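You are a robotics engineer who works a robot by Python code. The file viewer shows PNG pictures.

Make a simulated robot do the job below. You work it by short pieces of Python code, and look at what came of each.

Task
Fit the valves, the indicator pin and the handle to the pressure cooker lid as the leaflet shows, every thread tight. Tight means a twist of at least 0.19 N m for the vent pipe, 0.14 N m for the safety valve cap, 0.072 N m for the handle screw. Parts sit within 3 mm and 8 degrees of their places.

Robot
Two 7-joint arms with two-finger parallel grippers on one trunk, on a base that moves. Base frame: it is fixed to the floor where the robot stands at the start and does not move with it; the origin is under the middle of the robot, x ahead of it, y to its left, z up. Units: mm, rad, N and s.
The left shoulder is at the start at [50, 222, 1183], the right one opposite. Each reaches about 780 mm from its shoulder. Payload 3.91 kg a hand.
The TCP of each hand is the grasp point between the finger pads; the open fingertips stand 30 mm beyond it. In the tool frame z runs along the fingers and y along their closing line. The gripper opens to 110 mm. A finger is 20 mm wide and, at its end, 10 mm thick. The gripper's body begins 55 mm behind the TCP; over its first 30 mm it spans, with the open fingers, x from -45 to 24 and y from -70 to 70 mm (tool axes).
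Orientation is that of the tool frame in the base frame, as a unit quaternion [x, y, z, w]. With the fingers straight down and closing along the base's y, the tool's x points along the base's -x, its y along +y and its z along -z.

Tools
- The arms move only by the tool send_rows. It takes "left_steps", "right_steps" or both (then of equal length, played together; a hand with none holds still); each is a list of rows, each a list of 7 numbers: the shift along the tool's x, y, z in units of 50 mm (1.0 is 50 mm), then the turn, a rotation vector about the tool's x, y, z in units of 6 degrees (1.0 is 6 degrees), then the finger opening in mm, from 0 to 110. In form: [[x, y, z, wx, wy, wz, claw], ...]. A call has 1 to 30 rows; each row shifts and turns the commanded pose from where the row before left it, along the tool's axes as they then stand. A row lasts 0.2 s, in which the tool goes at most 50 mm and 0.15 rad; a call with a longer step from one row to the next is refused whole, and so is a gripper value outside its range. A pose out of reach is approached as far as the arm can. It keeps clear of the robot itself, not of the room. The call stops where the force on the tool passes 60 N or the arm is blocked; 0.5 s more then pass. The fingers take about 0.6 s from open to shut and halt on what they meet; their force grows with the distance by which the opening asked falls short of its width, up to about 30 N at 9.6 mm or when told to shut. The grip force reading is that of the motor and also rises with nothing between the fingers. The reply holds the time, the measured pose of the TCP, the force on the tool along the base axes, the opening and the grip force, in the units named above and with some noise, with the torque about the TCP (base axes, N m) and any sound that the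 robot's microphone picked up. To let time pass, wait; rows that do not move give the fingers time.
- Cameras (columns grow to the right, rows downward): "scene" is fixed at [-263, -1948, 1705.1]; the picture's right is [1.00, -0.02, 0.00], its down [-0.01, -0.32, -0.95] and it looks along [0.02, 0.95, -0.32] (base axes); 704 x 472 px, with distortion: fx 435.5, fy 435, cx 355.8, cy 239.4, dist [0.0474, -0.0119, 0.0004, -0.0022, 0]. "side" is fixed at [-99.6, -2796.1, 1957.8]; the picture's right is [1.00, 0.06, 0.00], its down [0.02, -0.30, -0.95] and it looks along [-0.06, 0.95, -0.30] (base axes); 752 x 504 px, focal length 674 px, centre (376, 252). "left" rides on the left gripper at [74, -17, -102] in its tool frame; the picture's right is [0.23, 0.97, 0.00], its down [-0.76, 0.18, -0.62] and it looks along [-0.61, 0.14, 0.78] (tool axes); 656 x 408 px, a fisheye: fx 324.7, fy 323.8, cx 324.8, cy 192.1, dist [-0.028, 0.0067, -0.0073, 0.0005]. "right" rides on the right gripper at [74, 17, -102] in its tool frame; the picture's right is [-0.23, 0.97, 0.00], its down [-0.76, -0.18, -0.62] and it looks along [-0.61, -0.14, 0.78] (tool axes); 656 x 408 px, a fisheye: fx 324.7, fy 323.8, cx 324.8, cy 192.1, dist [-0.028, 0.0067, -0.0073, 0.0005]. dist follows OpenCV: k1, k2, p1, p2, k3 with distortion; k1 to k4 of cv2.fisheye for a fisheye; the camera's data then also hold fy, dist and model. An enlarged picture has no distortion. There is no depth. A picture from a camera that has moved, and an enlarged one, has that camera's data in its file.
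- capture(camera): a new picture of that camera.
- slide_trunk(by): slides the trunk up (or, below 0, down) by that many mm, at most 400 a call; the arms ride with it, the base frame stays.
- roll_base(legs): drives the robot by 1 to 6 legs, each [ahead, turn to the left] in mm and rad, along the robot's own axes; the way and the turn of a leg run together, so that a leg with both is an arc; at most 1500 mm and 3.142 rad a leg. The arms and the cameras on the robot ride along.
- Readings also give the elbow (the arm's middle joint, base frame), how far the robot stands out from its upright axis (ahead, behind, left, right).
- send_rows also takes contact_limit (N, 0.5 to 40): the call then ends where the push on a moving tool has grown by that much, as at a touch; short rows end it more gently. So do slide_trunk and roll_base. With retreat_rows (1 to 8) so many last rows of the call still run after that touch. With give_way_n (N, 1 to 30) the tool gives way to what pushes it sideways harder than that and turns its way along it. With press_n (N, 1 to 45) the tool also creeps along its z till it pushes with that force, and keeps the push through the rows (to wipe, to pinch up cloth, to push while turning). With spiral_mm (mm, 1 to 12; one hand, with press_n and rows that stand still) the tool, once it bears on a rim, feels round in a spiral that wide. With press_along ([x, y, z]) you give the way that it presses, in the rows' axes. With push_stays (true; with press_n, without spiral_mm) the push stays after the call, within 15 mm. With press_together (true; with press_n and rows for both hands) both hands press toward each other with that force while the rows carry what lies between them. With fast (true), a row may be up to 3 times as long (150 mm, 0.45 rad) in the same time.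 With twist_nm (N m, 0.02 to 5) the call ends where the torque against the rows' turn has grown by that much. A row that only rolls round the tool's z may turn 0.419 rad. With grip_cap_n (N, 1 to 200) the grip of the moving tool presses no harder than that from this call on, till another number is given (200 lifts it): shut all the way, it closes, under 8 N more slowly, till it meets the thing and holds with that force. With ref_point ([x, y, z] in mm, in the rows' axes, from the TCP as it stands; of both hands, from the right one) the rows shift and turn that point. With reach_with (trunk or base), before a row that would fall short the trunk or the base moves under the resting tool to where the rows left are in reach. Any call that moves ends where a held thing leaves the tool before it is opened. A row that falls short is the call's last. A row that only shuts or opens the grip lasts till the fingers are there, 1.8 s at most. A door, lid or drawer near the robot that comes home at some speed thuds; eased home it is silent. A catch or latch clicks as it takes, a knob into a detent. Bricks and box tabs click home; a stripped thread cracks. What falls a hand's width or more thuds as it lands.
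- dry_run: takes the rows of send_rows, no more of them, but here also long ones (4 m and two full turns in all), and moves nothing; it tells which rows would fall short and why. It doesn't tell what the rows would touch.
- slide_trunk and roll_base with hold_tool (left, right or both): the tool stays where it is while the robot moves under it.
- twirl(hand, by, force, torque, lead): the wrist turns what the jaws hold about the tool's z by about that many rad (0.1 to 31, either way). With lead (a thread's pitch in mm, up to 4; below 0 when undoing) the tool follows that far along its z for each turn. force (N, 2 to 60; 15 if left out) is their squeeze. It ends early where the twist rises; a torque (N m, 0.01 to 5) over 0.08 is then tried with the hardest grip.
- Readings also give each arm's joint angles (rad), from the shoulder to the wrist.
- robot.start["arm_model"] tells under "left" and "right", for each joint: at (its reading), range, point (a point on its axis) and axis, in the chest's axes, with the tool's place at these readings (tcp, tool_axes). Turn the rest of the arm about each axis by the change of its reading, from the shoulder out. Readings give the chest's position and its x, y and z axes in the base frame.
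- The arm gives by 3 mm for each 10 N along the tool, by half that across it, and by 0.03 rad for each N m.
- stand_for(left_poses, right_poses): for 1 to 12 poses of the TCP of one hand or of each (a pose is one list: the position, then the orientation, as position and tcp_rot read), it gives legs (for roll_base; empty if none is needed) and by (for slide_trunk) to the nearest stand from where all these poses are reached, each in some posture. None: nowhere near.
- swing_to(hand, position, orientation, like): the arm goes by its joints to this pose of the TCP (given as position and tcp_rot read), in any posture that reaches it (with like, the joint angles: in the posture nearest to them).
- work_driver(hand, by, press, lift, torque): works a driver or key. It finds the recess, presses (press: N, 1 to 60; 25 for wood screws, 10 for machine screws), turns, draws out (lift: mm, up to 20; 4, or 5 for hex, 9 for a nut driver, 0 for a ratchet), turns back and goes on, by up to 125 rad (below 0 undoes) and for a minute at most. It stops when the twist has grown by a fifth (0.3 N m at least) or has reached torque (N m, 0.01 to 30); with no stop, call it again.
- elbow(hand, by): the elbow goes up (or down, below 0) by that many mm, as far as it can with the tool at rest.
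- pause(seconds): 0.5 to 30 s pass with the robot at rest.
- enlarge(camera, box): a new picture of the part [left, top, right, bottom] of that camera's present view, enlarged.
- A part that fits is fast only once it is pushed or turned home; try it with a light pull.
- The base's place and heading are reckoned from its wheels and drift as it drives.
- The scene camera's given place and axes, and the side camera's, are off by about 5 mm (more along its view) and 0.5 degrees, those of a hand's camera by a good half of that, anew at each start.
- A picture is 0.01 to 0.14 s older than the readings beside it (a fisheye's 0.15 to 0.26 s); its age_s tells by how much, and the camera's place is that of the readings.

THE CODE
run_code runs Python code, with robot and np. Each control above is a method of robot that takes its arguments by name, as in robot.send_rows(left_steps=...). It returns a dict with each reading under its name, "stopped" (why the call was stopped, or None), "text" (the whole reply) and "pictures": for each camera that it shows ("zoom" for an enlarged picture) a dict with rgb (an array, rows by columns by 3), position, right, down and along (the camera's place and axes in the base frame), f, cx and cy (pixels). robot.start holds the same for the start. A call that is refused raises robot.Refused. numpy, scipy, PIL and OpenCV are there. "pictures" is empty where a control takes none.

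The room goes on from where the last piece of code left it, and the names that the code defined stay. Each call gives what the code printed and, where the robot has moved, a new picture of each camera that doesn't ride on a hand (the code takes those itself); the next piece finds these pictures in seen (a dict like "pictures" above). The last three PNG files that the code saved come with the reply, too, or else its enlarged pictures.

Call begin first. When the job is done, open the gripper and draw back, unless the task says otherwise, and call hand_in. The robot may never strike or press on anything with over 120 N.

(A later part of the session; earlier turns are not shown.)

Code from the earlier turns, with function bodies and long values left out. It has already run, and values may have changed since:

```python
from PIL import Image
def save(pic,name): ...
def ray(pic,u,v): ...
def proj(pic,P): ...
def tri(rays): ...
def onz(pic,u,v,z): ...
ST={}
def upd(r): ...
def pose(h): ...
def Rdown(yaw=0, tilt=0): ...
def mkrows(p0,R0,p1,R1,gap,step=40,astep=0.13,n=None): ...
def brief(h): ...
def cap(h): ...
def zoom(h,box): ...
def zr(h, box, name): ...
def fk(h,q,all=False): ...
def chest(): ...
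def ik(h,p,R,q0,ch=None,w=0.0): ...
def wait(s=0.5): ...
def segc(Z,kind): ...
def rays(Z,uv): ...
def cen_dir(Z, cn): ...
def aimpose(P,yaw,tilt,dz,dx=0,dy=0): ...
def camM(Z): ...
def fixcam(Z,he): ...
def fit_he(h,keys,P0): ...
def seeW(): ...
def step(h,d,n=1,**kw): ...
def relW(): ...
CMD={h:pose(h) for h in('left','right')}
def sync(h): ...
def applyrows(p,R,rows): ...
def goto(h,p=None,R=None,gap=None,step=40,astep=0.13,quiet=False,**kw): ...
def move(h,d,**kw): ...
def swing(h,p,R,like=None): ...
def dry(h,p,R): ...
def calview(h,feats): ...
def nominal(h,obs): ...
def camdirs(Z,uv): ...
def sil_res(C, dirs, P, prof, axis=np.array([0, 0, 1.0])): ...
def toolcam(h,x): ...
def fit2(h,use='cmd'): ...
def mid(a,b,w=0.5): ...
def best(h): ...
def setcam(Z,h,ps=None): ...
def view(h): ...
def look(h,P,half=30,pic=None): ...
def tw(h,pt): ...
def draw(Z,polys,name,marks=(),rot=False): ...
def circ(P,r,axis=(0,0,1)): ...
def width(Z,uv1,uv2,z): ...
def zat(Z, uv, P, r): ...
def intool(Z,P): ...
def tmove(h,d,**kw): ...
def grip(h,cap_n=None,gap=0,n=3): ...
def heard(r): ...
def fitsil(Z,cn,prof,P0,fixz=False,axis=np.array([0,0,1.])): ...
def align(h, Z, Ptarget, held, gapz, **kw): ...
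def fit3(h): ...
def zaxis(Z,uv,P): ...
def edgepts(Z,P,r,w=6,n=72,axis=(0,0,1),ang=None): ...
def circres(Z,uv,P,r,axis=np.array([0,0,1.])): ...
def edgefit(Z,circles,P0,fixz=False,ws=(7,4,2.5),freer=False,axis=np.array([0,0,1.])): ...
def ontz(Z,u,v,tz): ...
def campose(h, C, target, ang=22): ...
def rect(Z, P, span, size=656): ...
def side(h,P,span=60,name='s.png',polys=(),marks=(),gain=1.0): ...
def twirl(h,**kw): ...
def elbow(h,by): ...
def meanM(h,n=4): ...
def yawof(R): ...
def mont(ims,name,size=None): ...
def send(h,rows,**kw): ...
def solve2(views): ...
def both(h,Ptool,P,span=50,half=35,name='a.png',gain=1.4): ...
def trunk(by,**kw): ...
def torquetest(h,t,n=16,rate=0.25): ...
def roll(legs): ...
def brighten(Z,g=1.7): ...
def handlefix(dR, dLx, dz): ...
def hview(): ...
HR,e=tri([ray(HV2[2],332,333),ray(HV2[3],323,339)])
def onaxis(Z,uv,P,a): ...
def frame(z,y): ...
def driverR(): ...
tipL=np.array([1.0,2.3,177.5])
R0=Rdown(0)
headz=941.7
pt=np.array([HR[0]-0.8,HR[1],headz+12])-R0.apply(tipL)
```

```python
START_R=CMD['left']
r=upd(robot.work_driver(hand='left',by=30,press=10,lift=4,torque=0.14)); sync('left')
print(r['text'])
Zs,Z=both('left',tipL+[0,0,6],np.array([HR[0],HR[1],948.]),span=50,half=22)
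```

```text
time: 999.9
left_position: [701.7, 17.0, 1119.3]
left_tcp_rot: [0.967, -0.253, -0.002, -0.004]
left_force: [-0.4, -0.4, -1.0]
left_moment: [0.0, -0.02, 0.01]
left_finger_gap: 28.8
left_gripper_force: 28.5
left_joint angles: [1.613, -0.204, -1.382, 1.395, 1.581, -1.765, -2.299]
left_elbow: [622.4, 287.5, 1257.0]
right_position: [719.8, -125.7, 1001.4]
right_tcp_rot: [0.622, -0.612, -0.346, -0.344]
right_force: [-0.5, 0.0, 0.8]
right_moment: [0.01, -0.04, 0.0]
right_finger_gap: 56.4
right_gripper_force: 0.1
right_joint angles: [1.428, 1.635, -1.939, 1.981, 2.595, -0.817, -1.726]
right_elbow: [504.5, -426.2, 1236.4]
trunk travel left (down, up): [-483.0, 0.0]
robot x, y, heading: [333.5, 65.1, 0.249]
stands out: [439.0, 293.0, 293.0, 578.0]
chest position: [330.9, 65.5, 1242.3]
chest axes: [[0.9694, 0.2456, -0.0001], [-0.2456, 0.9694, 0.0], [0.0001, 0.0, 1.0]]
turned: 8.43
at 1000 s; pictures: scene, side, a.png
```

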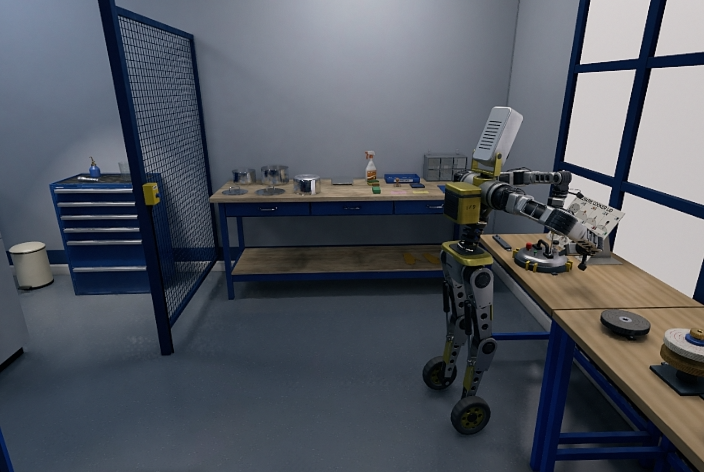

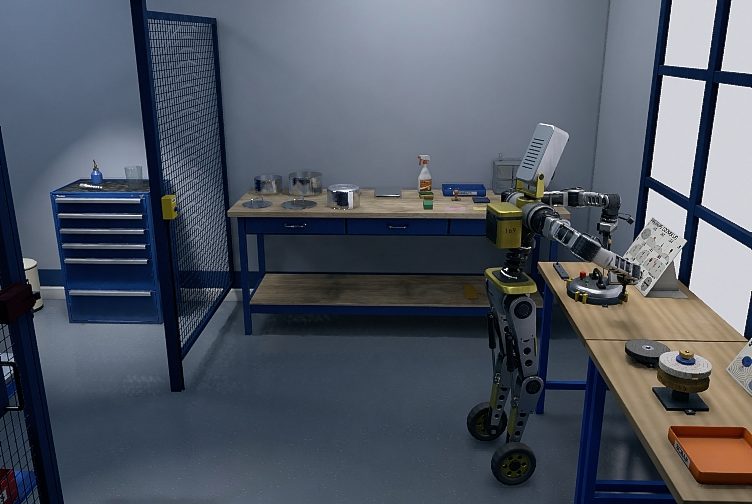

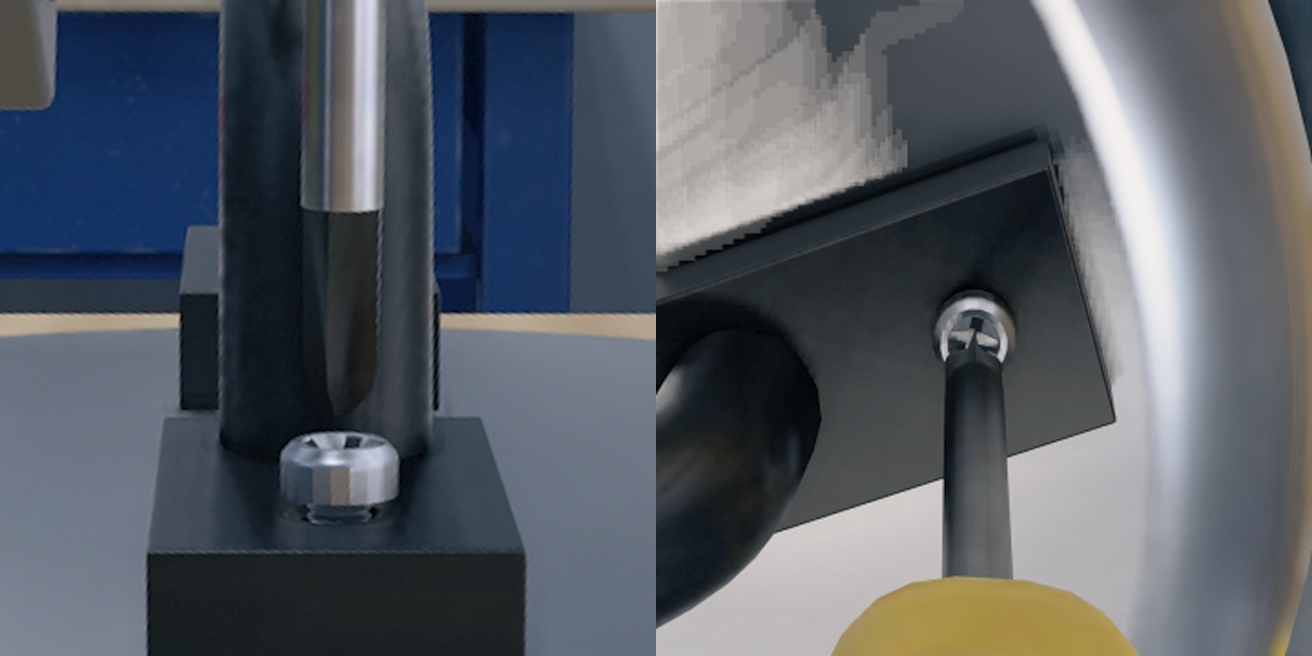

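```python
r=move('left',[0,0,8],step=5)
tipnow=CMD['left'][0]+CMD['left'][1].apply(tipL)
print(tipnow, START_R[0]+START_R[1].apply(tipL), yawof(CMD['left'][1]))
def rollto(h,yaw,tip=None,astep=0.14):
    # roll about the driver's tip to the given yaw, by way of the side that the wrist allows
    p,R=CMD[h]; T=p+R.apply(tipL) if tip is None else tip
    y0=yawof(R); 
    j7=ST[h+'_joint angles'][6]
    # joint 7 grows with yaw
    cands=[yaw+360*k for k in (-1,0,1)]
    y1=min(cands,key=lambda y:abs(j7+np.radians(y-y0)))
    n=int(np.ceil(abs(y1-y0)/60)) or 1
    for y in np.linspace(y0,y1,n+1)[1:]:
        R1=Rdown(y); r=goto(h,T-R1.apply(tipL),R1,astep=astep,quiet=True)
        if r['stopped']: break
    brief(h); print(ST[h+'_joint angles'],ST[h+'_elbow'])
rollto('left',0)
```

```text
left p [702.0, 17.0, 1127.7] q [0.967, -0.253, -0.002, -0.004] F [-0.4, -2.0, -1.0] M [0.0, -0.04, -0.03] gap 28.8 gf 27.9 stop None
[701.18  16.06 949.87] [701.    18.73 948.1 ] 150.67739668965464
left p [702.9, 15.5, 1128.4] q [-0.001, 1.0, 0.0, -0.001] F [0.4, 1.0, -0.3] M [0.0, 0.0, 0.0] gap 28.8 gf 28.2 stop None
[1.77, -0.19, -1.518, 1.388, 1.761, -1.62, 1.342] [615.2, 289.0, 1301.9]
at 1009 s; pictures: scene, side
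```

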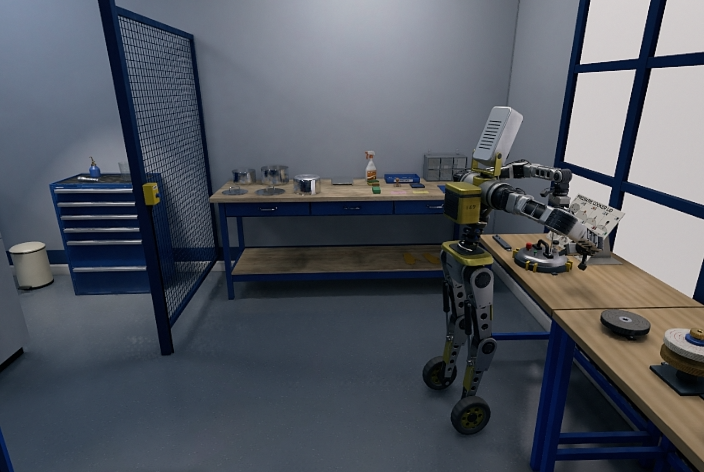

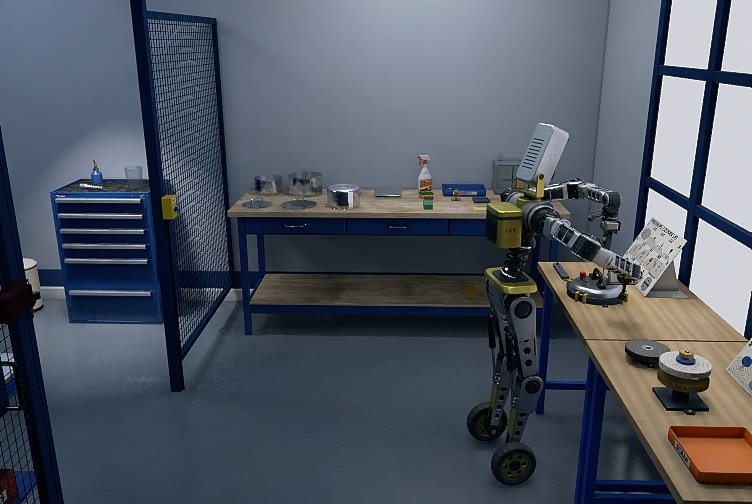

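```python
r=move('left',[0,0,-4],step=5,contact_limit=3)
wait(0.5)
Zs,Z=both('left',tipL+[0,0,6],np.array([HR[0],HR[1],948.]),span=50,half=22)
```

```text
left p [701.4, 14.5, 1123.3] q [-0.001, 1.0, 0.0, -0.001] F [-0.1, 0.6, -0.9] M [-0.01, -0.01, 0.01] gap 28.8 gf 29.4 stop None
at 1010 s; pictures: scene, side, a.png
```

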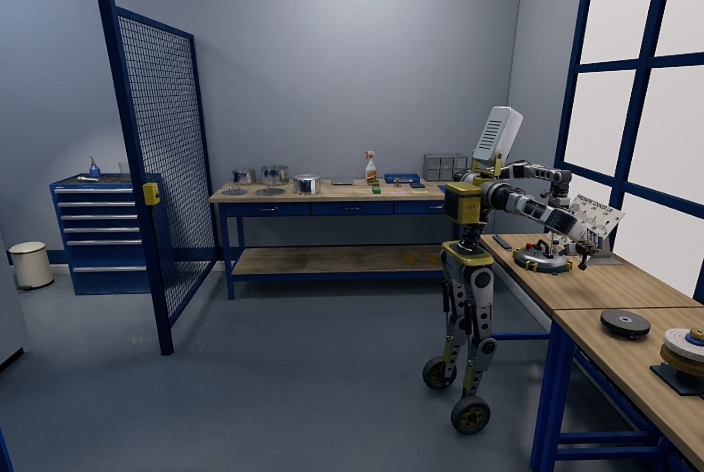

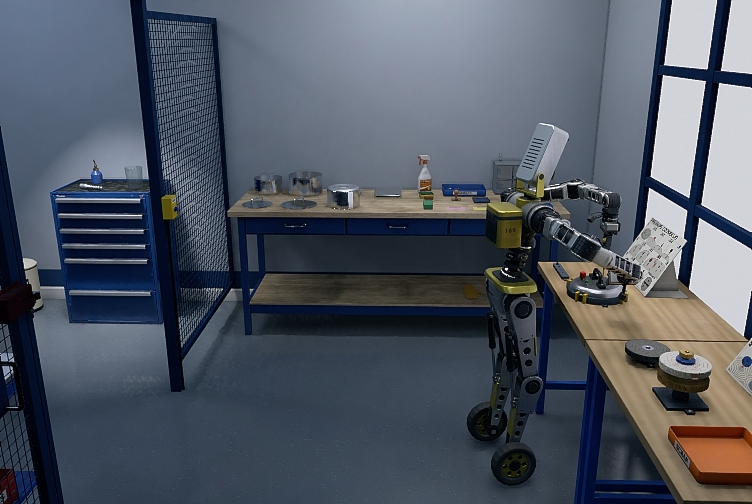

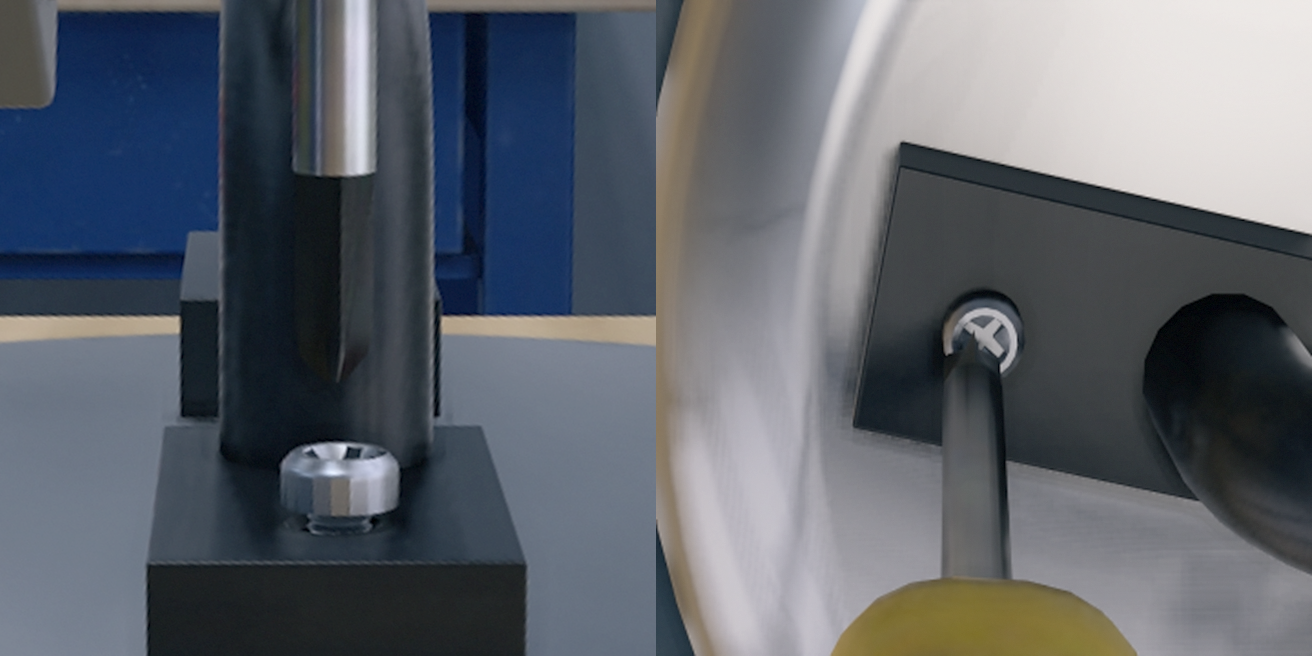

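```python
tipL=np.array([1.0,0.9,177.5])
r=move('left',[0.2,1.3,1.0],step=5)
wait(0.5)
Zs,Z=both('left',tipL+[0,0,6],np.array([HR[0],HR[1],948.]),span=50,half=22,name='b.png')
r=upd(robot.work_driver(hand='left',by=30,press=10,lift=4,torque=0.14)); sync('left')
print(r['text'])
Zs,Z=both('left',tipL+[0,0,6],np.array([HR[0],HR[1],948.]),span=50,half=22)
```

```text
left p [702.8, 14.6, 1125.1] q [-0.001, 1.0, 0.0, 0.0] F [-0.5, 0.0, -0.4] M [-0.01, -0.02, 0.0] gap 28.8 gf 28.6 stop None
time: 1063.1
left_position: [700.9, 19.3, 1112.8]
left_tcp_rot: [0.976, -0.218, 0.002, 0.0]
left_force: [0.2, 0.1, 0.5]
left_moment: [-0.05, 0.02, 0.05]
left_finger_gap: 28.8
left_gripper_force: 28.1
left_joint angles: [1.613, -0.187, -1.414, 1.422, 1.587, -1.724, -2.217]
left_elbow: [620.2, 291.9, 1260.0]
right_position: [718.8, -126.4, 1020.6]
right_tcp_rot: [0.622, -0.612, -0.346, -0.345]
right_force: [0.5, 0.3, -0.7]
right_moment: [-0.01, 0.05, -0.04]
right_finger_gap: 56.4
right_gripper_force: 0.1
right_joint angles: [1.442, 1.663, -1.89, 2.009, 2.564, -0.848, -1.656]
right_elbow: [496.4, -426.7, 1239.0]
trunk travel left (down, up): [-485.0, -2.0]
robot x, y, heading: [333.5, 65.1, 0.249]
stands out: [440.0, 293.0, 293.0, 578.0]
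chest position: [331.5, 66.5, 1243.2]
chest axes: [[0.9694, 0.2457, 0.0], [-0.2457, 0.9694, -0.0001], [0.0, 0.0001, 1.0]]
turned: 13.666
stopped: the twist has grown
at 1063 s; pictures: scene, side, b.png, a.png
```

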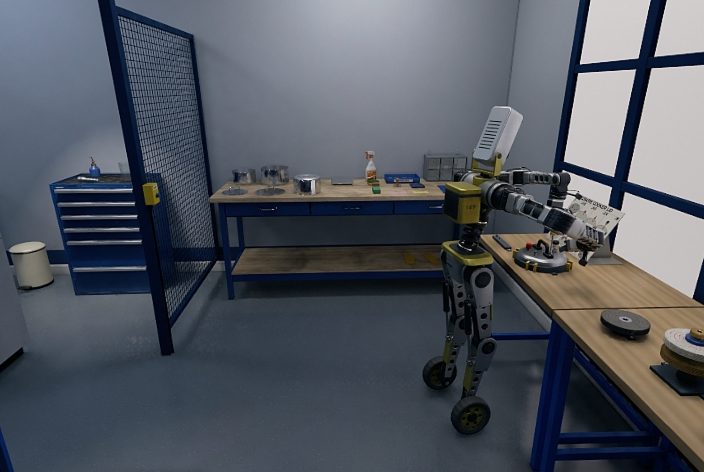

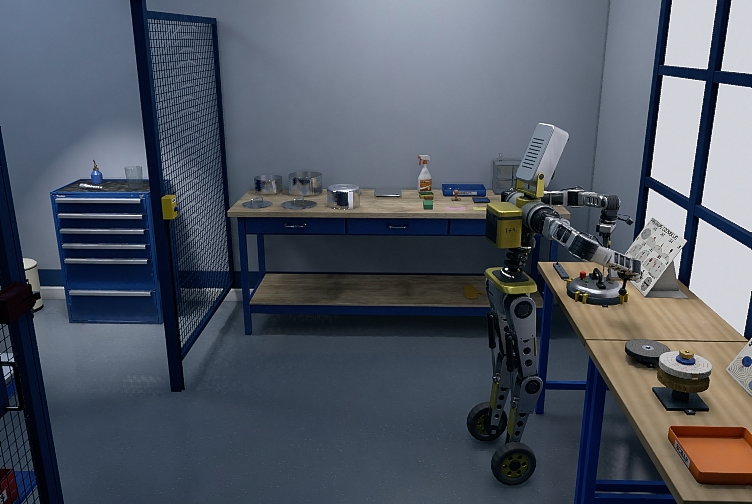

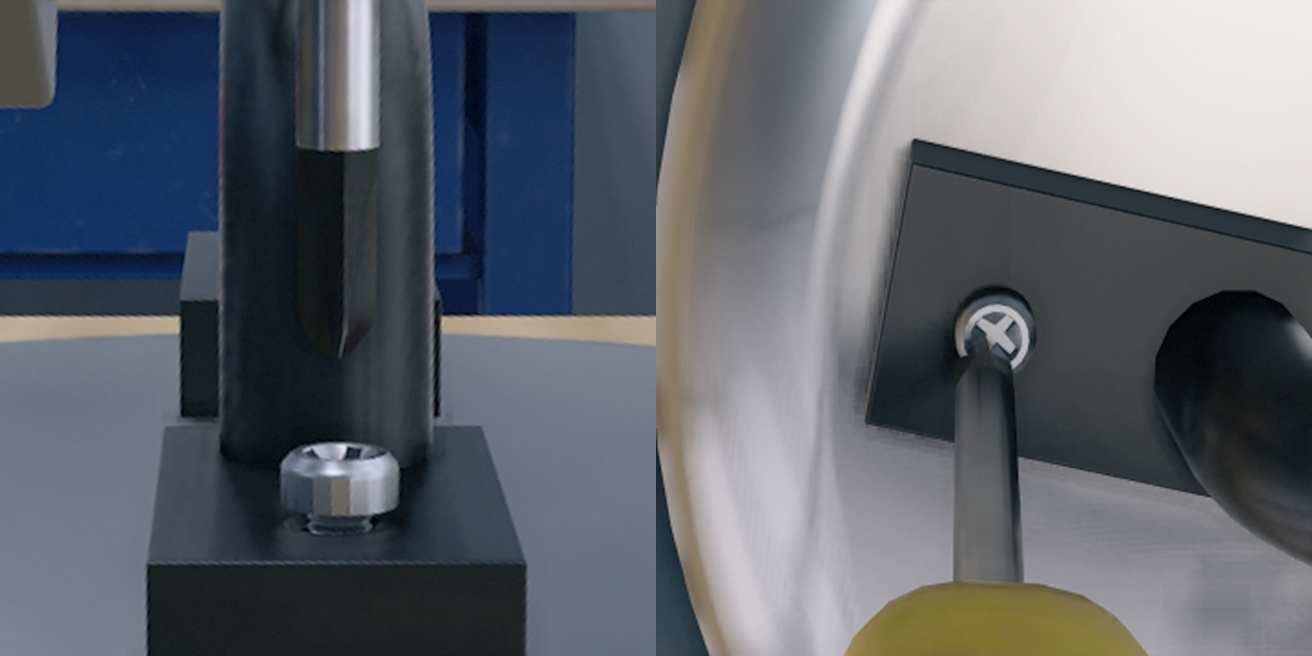

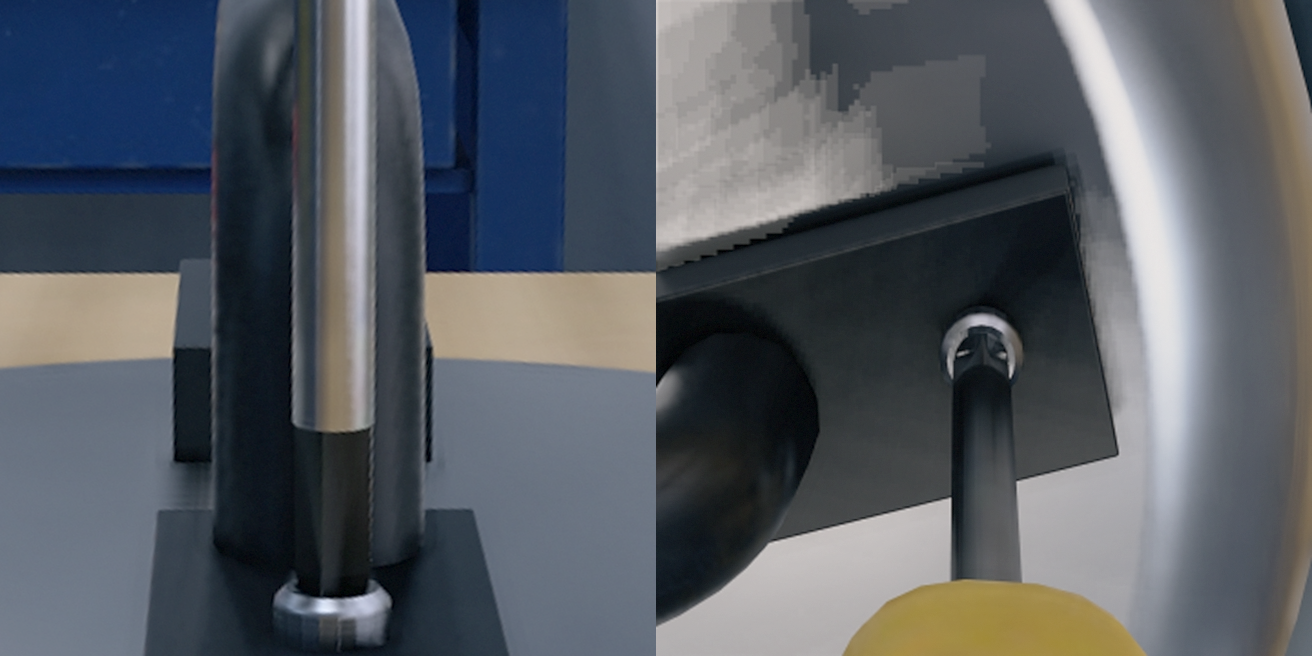

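```python
sync('right')
print(meanM('left',8))
Zs=side('right',np.array([HR[0],HR[1],940.]),span=40,name='a.png',gain=1.5)
```

```text
(array([-0.25,  0.18, -0.17]), array([ 0.01, -0.  , -0.  ]))
at 1067 s; pictures: scene, side, a.png
```

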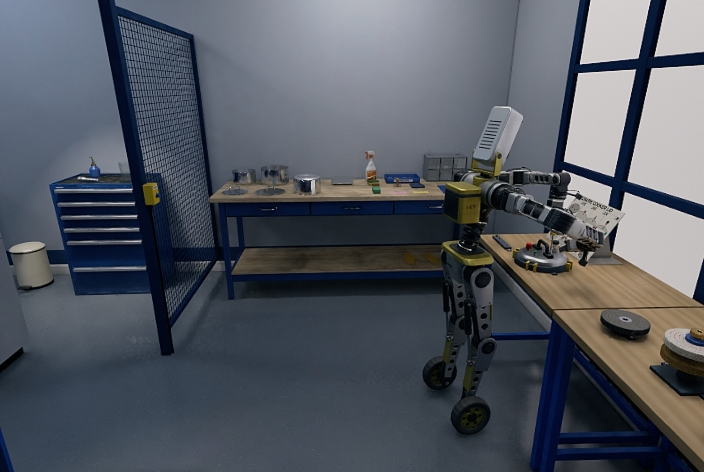

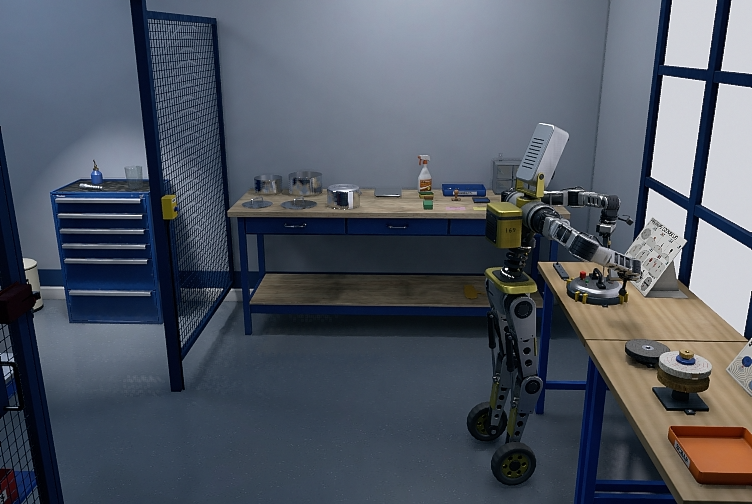

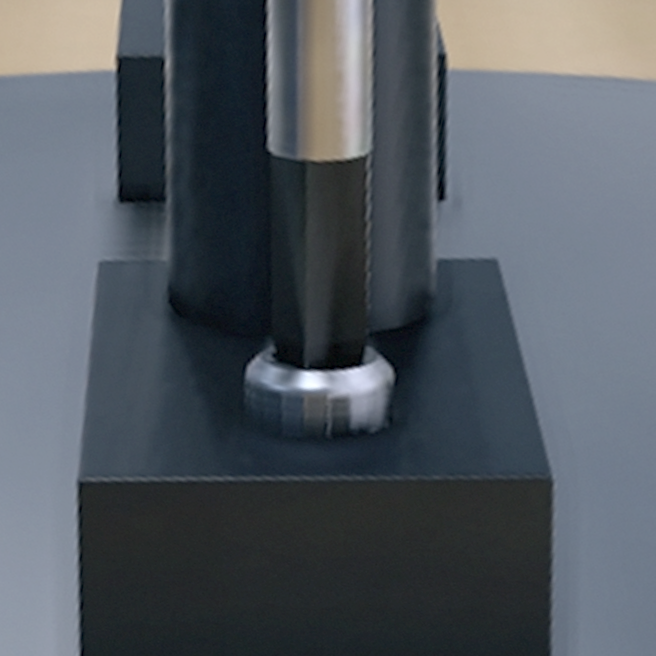

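```python
Zs0=Zs
r=send('left',[[0,0,0,0,0,0,0]]*6,press_n=12); brief('left'); heard(r)
y0=yawof(pose('left')[1])
r=send('left',[[0,0,0,0,0,0.15,0]]*24,press_n=12,twist_nm=0.13,ref_point=[1.0,1.5,177.5]); heard(r)
print(r['text'][-400:]); brief('left'); print('turned',(y0-yawof(pose('left')[1])+180)%360-180)
Zs=side('right',np.array([HR[0],HR[1],940.]),span=40,name='a.png',gain=1.5)
Image.fromarray(np.concatenate([Zs0['rgb'][200:560,150:500],Zs['rgb'][200:560,150:500]],1)).resize((1400,720)).save('a.png')
```

```text
left p [701.0, 19.1, 1112.8] q [0.976, -0.219, 0.002, -0.001] F [-0.4, -0.2, 10.1] M [0.08, 0.1, 0.01] gap 28.8 gf 28.6 stop None
  >> left joints allow a turn about the tool's z of: [0.698, -5.236]
  >> left joints allow a turn about the tool's z of: [0.349, -5.585]
663, -1.892, 2.007, 2.564, -0.846, -1.658]
right_elbow: [497.9, -427.4, 1238.1]
left joints allow a turn about the tool's z of: [0.349, -5.585]
trunk travel left (down, up): [-485.0, -2.0]
robot x, y, heading: [333.5, 65.1, 0.249]
stands out: [424.0, 293.0, 293.0, 578.0]
chest position: [330.8, 68.7, 1244.7]
chest axes: [[0.9694, 0.2457, 0.0007], [-0.2457, 0.9694, -0.0004], [-0.0008, 0.0002, 1.0]]
left p [701.5, 18.4, 1112.8] q [0.919, -0.394, 0.001, 0.0] F [-0.3, 1.0, 9.9] M [0.09, 0.14, 0.11] gap 28.8 gf 28.6 stop None
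turned 21.118283174100696
at 1074 s; pictures: scene, side, a.png
```

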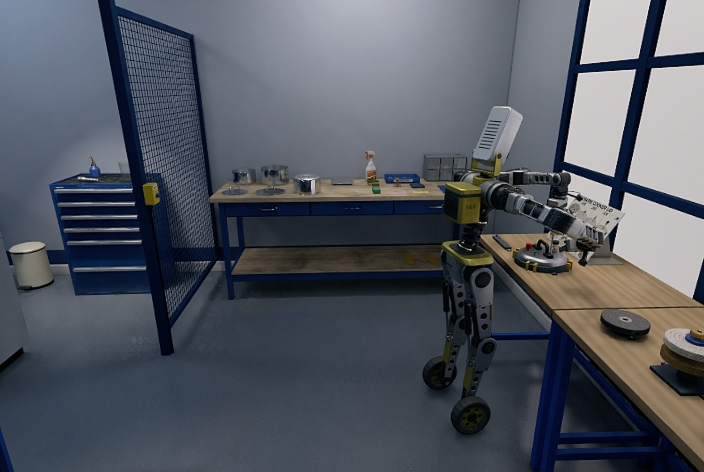

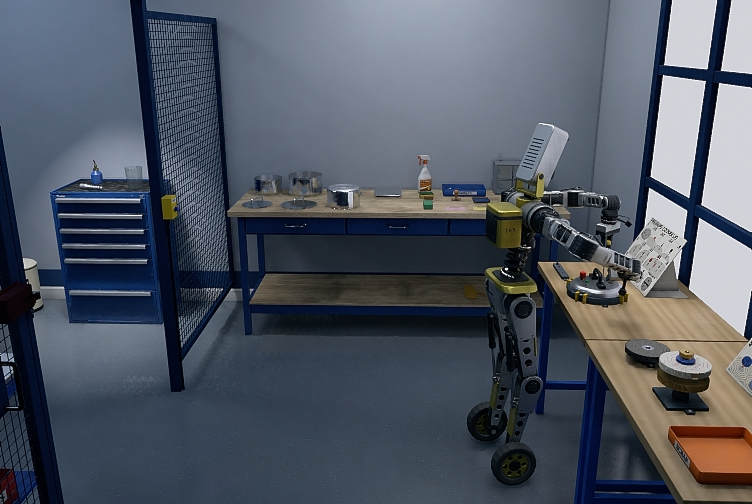

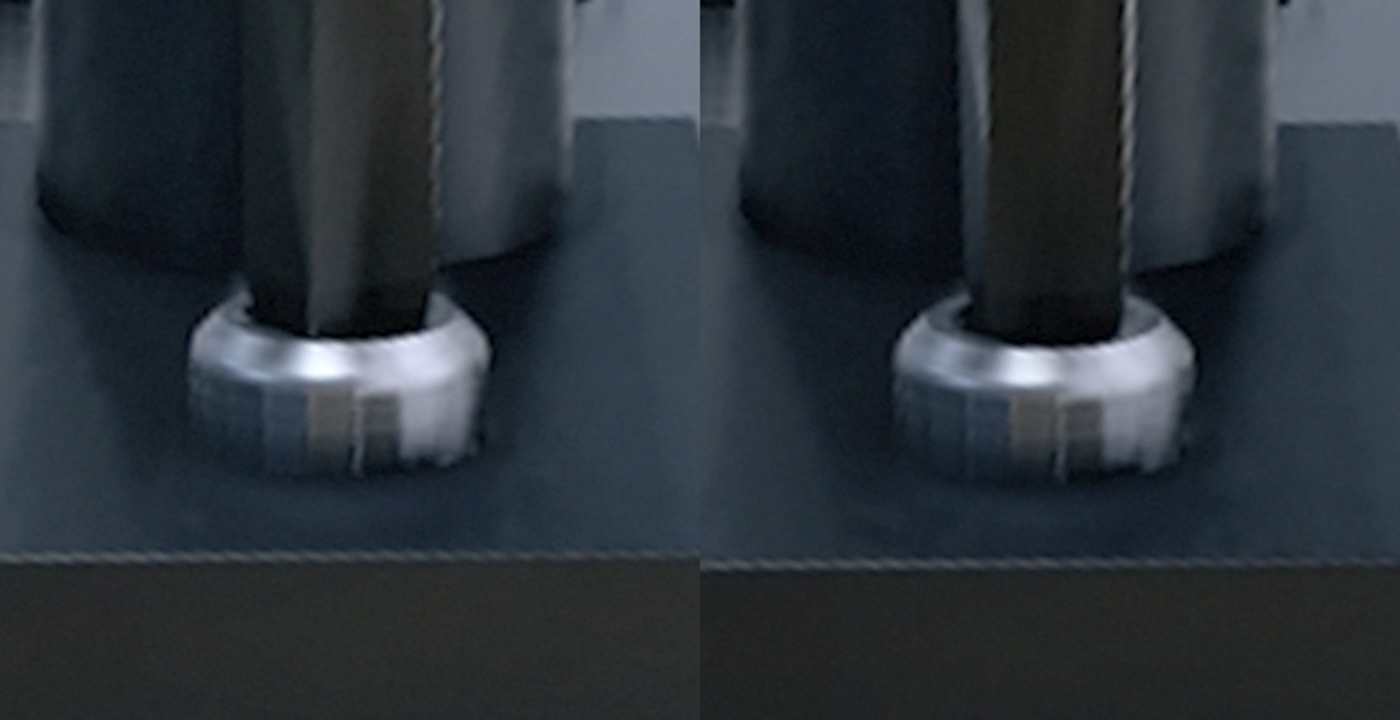

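```python
print(meanM('left',6))
ims=[Zs['rgb'][200:560,200:450]]
for k in range(3):
    y0=yawof(pose('left')[1])
    r=send('left',[[0,0,0,0,0,0.12,0]]*4,press_n=12,twist_nm=0.06,ref_point=[1.0,1.5,177.5]); 
    brief('left'); print('turned',(y0-yawof(pose('left')[1])+180)%360-180, [l for l in r['text'].split('\n') if 'sound' in l or 'heard' in l])
    F,M=meanM('left',4); print(F,np.round(M,3))
    Zs=side('right',np.array([HR[0],HR[1],940.]),span=40,name='a.png',gain=1.5); ims.append(Zs['rgb'][200:560,200:450])
    if M[2]>0.14 or r['stopped']: break
im=np.concatenate(ims,1); Image.fromarray(im).resize((int(im.shape[1]*1.5),540)).save('a.png')
```

```text
(array([-1.07,  0.52, 11.03]), array([0.1 , 0.14, 0.01]))
left p [701.8, 19.9, 1113.4] q [0.908, -0.419, 0.001, 0.0] F [-1.2, 1.5, 11.7] M [0.08, 0.22, 0.06] gap 28.8 gf 28.4 stop None
turned 3.0248027440191834 []
[-0.82  0.47 10.55] [0.07 0.16 0.01]
left p [701.8, 19.9, 1113.4] q [0.898, -0.44, 0.001, 0.0] F [-1.4, 0.0, -0.5] M [0.0, 0.1, 0.06] gap 28.8 gf 28.5 stop stopped in row 4 (left hand): the torque grew by the amount asked; the commanded pose is now the measured one
turned 2.561370886198347 []
[-0.6 -0.1  0.1] [0.01 0.14 0.04]
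at 1085 s; pictures: scene, side, a.png
```

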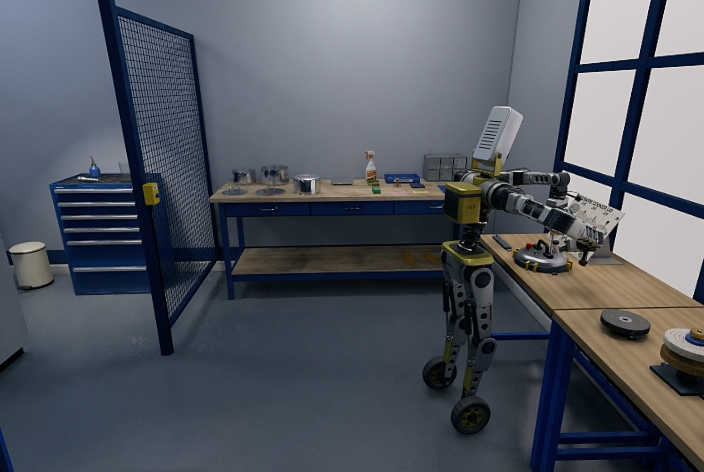

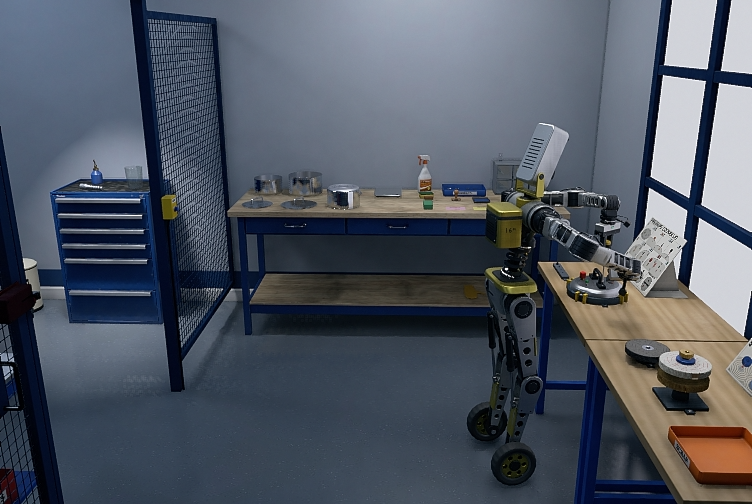

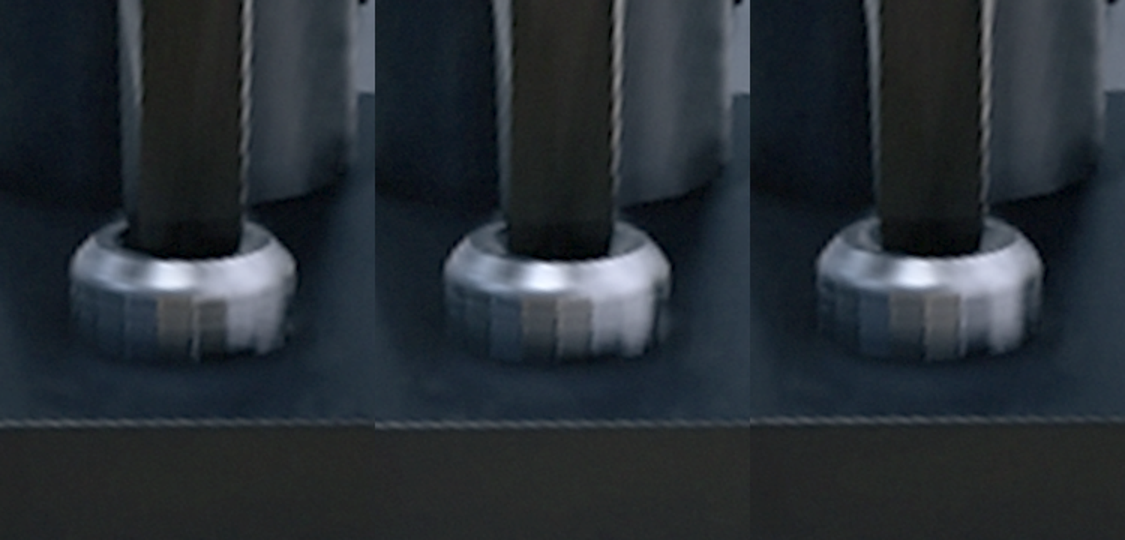

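```python
pin,Rin=pose('left'); yin=yawof(Rin); print(pin,yin)
tipL=np.array([1.0,1.5,177.5])
r=send('left',[[0,0,0,0,0,-0.25,0]],ref_point=list(tipL))
r=move('left',[0,0,8],step=4)
T=CMD['left'][0]+CMD['left'][1].apply(tipL)
rollto('left',yin+180+1.5-360,tip=T)
r=move('left',[0,0,-2.5],step=4,contact_limit=3)
wait(0.5)
Zs,Z=both('left',tipL+[0,0,3],np.array([HR[0],HR[1],944.]),span=40,half=20)
```

```text
[ 700.7   18.  1112.2] 127.53501637445845
left p [701.7, 19.6, 1122.8] q [0.903, -0.43, 0.004, -0.002] F [0.2, 0.5, -0.6] M [-0.01, -0.03, -0.01] gap 28.8 gf 28.5 stop None
left p [701.9, 15.6, 1123.1] q [0.429, 0.903, 0.002, 0.003] F [-0.6, 0.0, -0.4] M [-0.02, -0.02, -0.03] gap 28.8 gf 29.2 stop None
[1.754, -0.188, -1.515, 1.403, 1.738, -1.62, 0.464] [617.5, 290.1, 1296.8]
left p [702.1, 14.9, 1121.2] q [0.43, 0.903, 0.001, 0.003] F [0.0, -0.3, -1.4] M [-0.04, -0.01, 0.02] gap 28.8 gf 28.2 stop None
at 1093 s; pictures: scene, side, a.png
```

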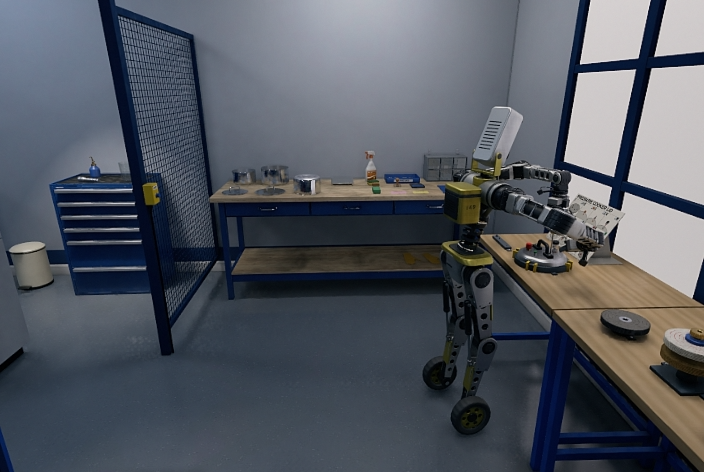

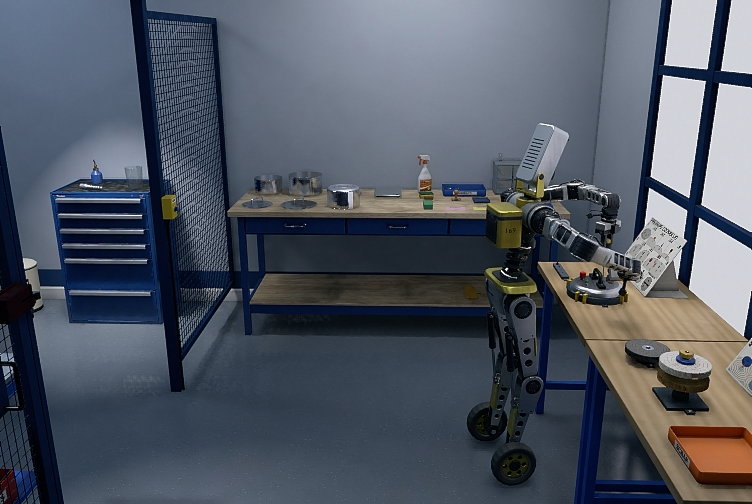

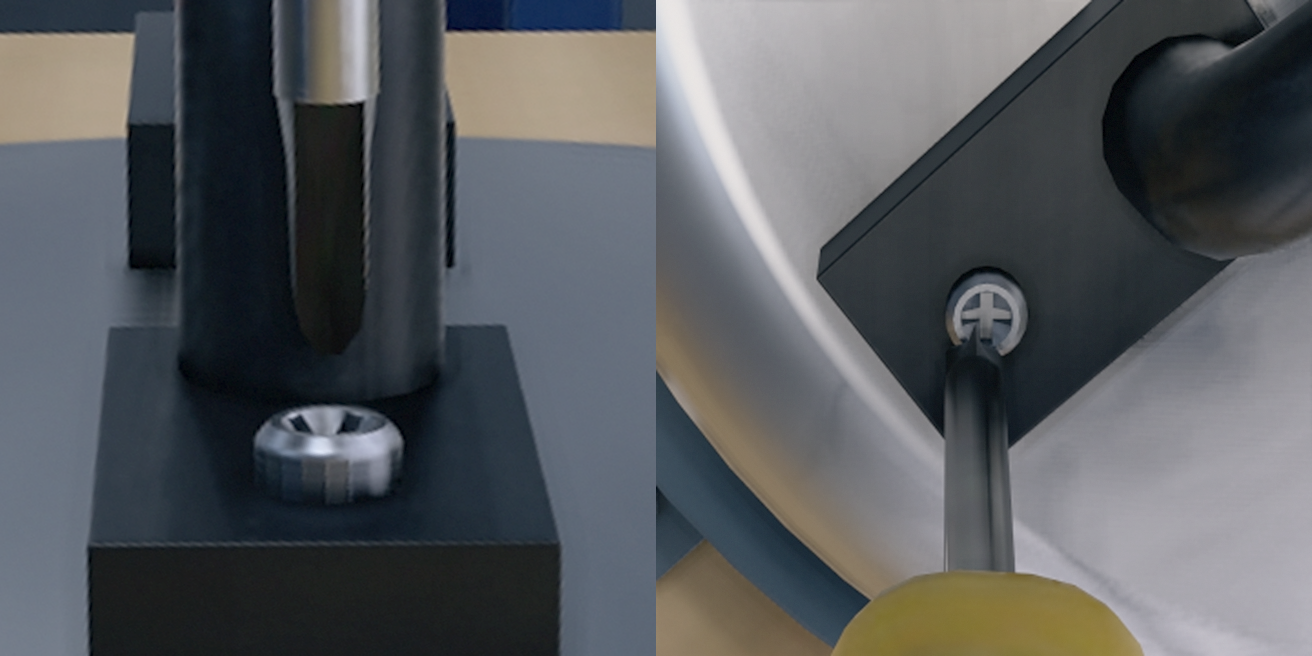

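```python
r=move('left',[0,1.6,-2.5],step=4,contact_limit=3)
wait(0.5)
Zs,Z=both('left',tipL+[0,0,3],np.array([HR[0],HR[1],944.]),span=40,half=20,name='b.png')
r=move('left',[0,0,-7],step=1.5,contact_limit=3)
r=send('left',[[0,0,0,0,0,0,0]]*6,press_n=12); brief('left')
Zs,Z=both('left',tipL+[0,0,3],np.array([HR[0],HR[1],944.]),span=40,half=20)
```

```text
left p [701.9, 16.3, 1119.1] q [0.432, 0.902, 0.001, 0.003] F [0.4, 0.6, -1.1] M [0.03, 0.01, 0.03] gap 28.8 gf 28.7 stop None
left p [700.3, 16.1, 1114.2] q [0.431, 0.902, 0.003, 0.002] F [0.0, 1.2, -0.7] M [0.06, 0.0, 0.0] gap 28.8 gf 28.5 stop stopped in row 5 (left hand): the force on the tool changed by as much as was asked; the commanded pose now lies on the row's line, as far along as the tool got
left p [699.9, 16.6, 1113.3] q [0.431, 0.903, 0.003, 0.003] F [-0.1, 0.0, 9.7] M [0.15, -0.03, 0.01] gap 28.8 gf 28.4 stop None
at 1098 s; pictures: scene, side, b.png, a.png
```

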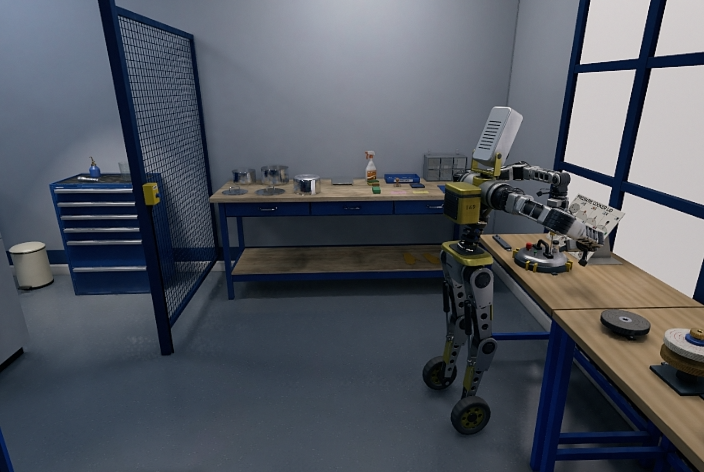

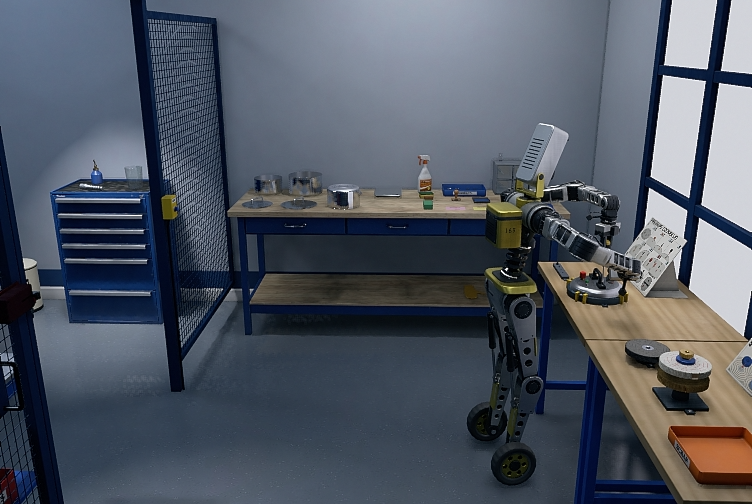

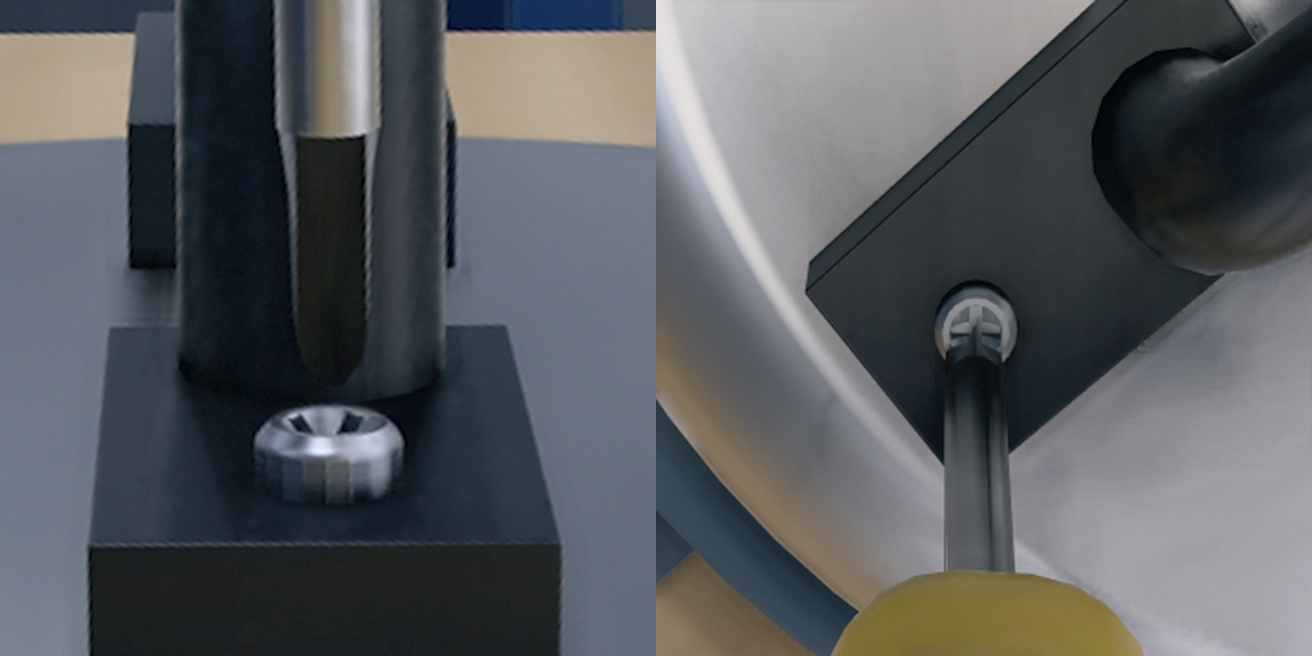

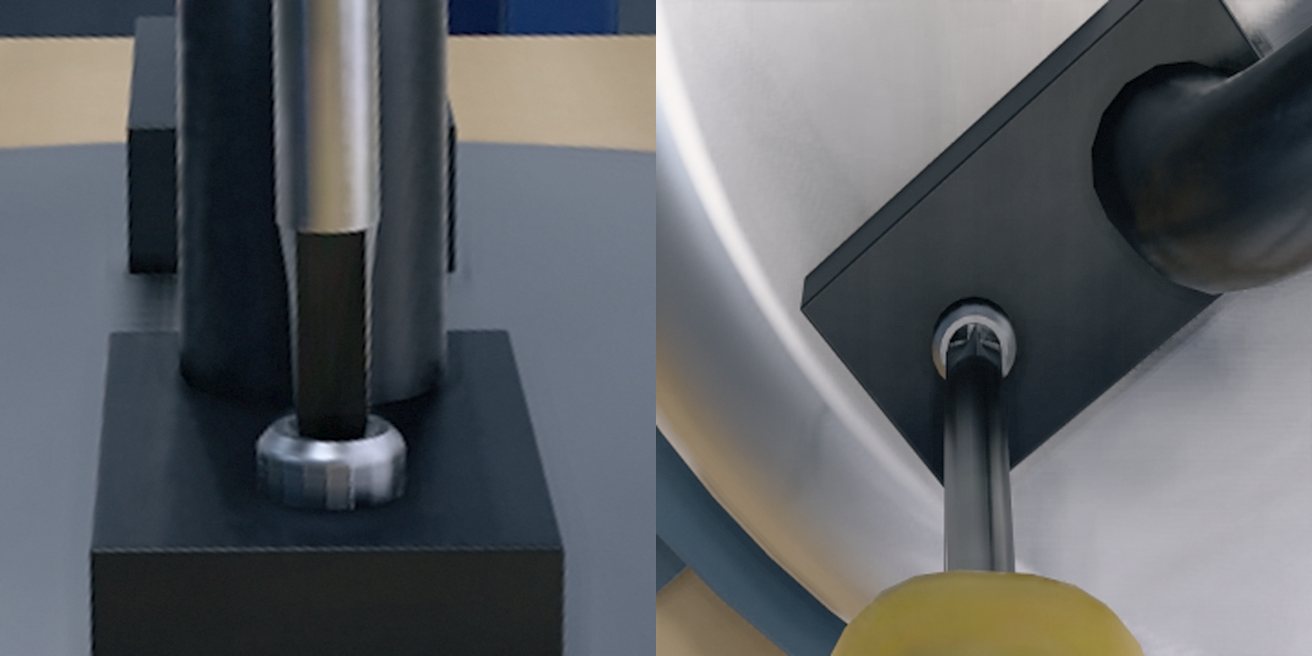

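```python
def screwtest(H,t=0.13,rate=0.4,n=6,press=12):
    Za=side('right',np.array([H[0],H[1],940.]),span=40,name='t.png',gain=1.5)
    y0=yawof(pose('left')[1]); t0=ST['time']
    r=send('left',[[0,0,0,0,0,rate,0]]*n,press_n=press,twist_nm=t,ref_point=list(tipL))
    brief('left'); print('turned',round((y0-yawof(pose('left')[1])+180)%360-180,1),'dt',round(ST['time']-t0,2),{k:v for k,v in r.items() if 'sound' in k or 'hear' in k})
    Zb=side('right',np.array([H[0],H[1],940.]),span=40,name='t.png',gain=1.5)
    im=np.concatenate([Za['rgb'][220:500,200:450],Zb['rgb'][220:500,200:450]],1); Image.fromarray(im).resize((1000,560),Image.BICUBIC).save('a.png')
    return r
r=screwtest(HR)
print(r['text'])
```

```text
left p [700.3, 17.5, 1113.7] q [0.537, 0.843, 0.0, 0.003] F [0.0, 1.3, 11.2] M [0.22, 0.04, 0.11] gap 28.8 gf 28.1 stop None
turned 14.0 dt 2.7 {}
time: 1100.4
left_position: [700.3, 17.5, 1113.7]
left_tcp_rot: [0.537, 0.843, 0.0, 0.003]
left_force: [0.0, 1.3, 11.2]
left_moment: [0.22, 0.04, 0.11]
left_finger_gap: 28.8
left_gripper_force: 28.1
left_joint angles: [1.717, -0.18, -1.513, 1.419, 1.703, -1.62, 0.225]
left_elbow: [618.7, 295.6, 1285.5]
right_position: [719.5, -126.4, 1019.4]
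right_tcp_rot: [0.623, -0.612, -0.346, -0.344]
right_force: [-0.8, -0.6, 0.5]
right_moment: [0.01, 0.02, 0.01]
right_finger_gap: 56.4
right_gripper_force: 0.0
right_joint angles: [1.443, 1.665, -1.888, 2.011, 2.562, -0.85, -1.653]
right_elbow: [498.0, -427.0, 1237.0]
left joints allow a turn about the tool's z of: [3.142, -2.793]
trunk travel left (down, up): [-484.0, -1.0]
robot x, y, heading: [333.5, 65.1, 0.249]
stands out: [405.0, 293.0, 293.0, 578.0]
chest position: [331.0, 67.7, 1241.4]
chest axes: [[0.9694, 0.2456, 0.0006], [-0.2456, 0.9694, -0.0004], [-0.0007, 0.0002, 1.0]]
at 1100 s; pictures: scene, side, t.png, a.png
```

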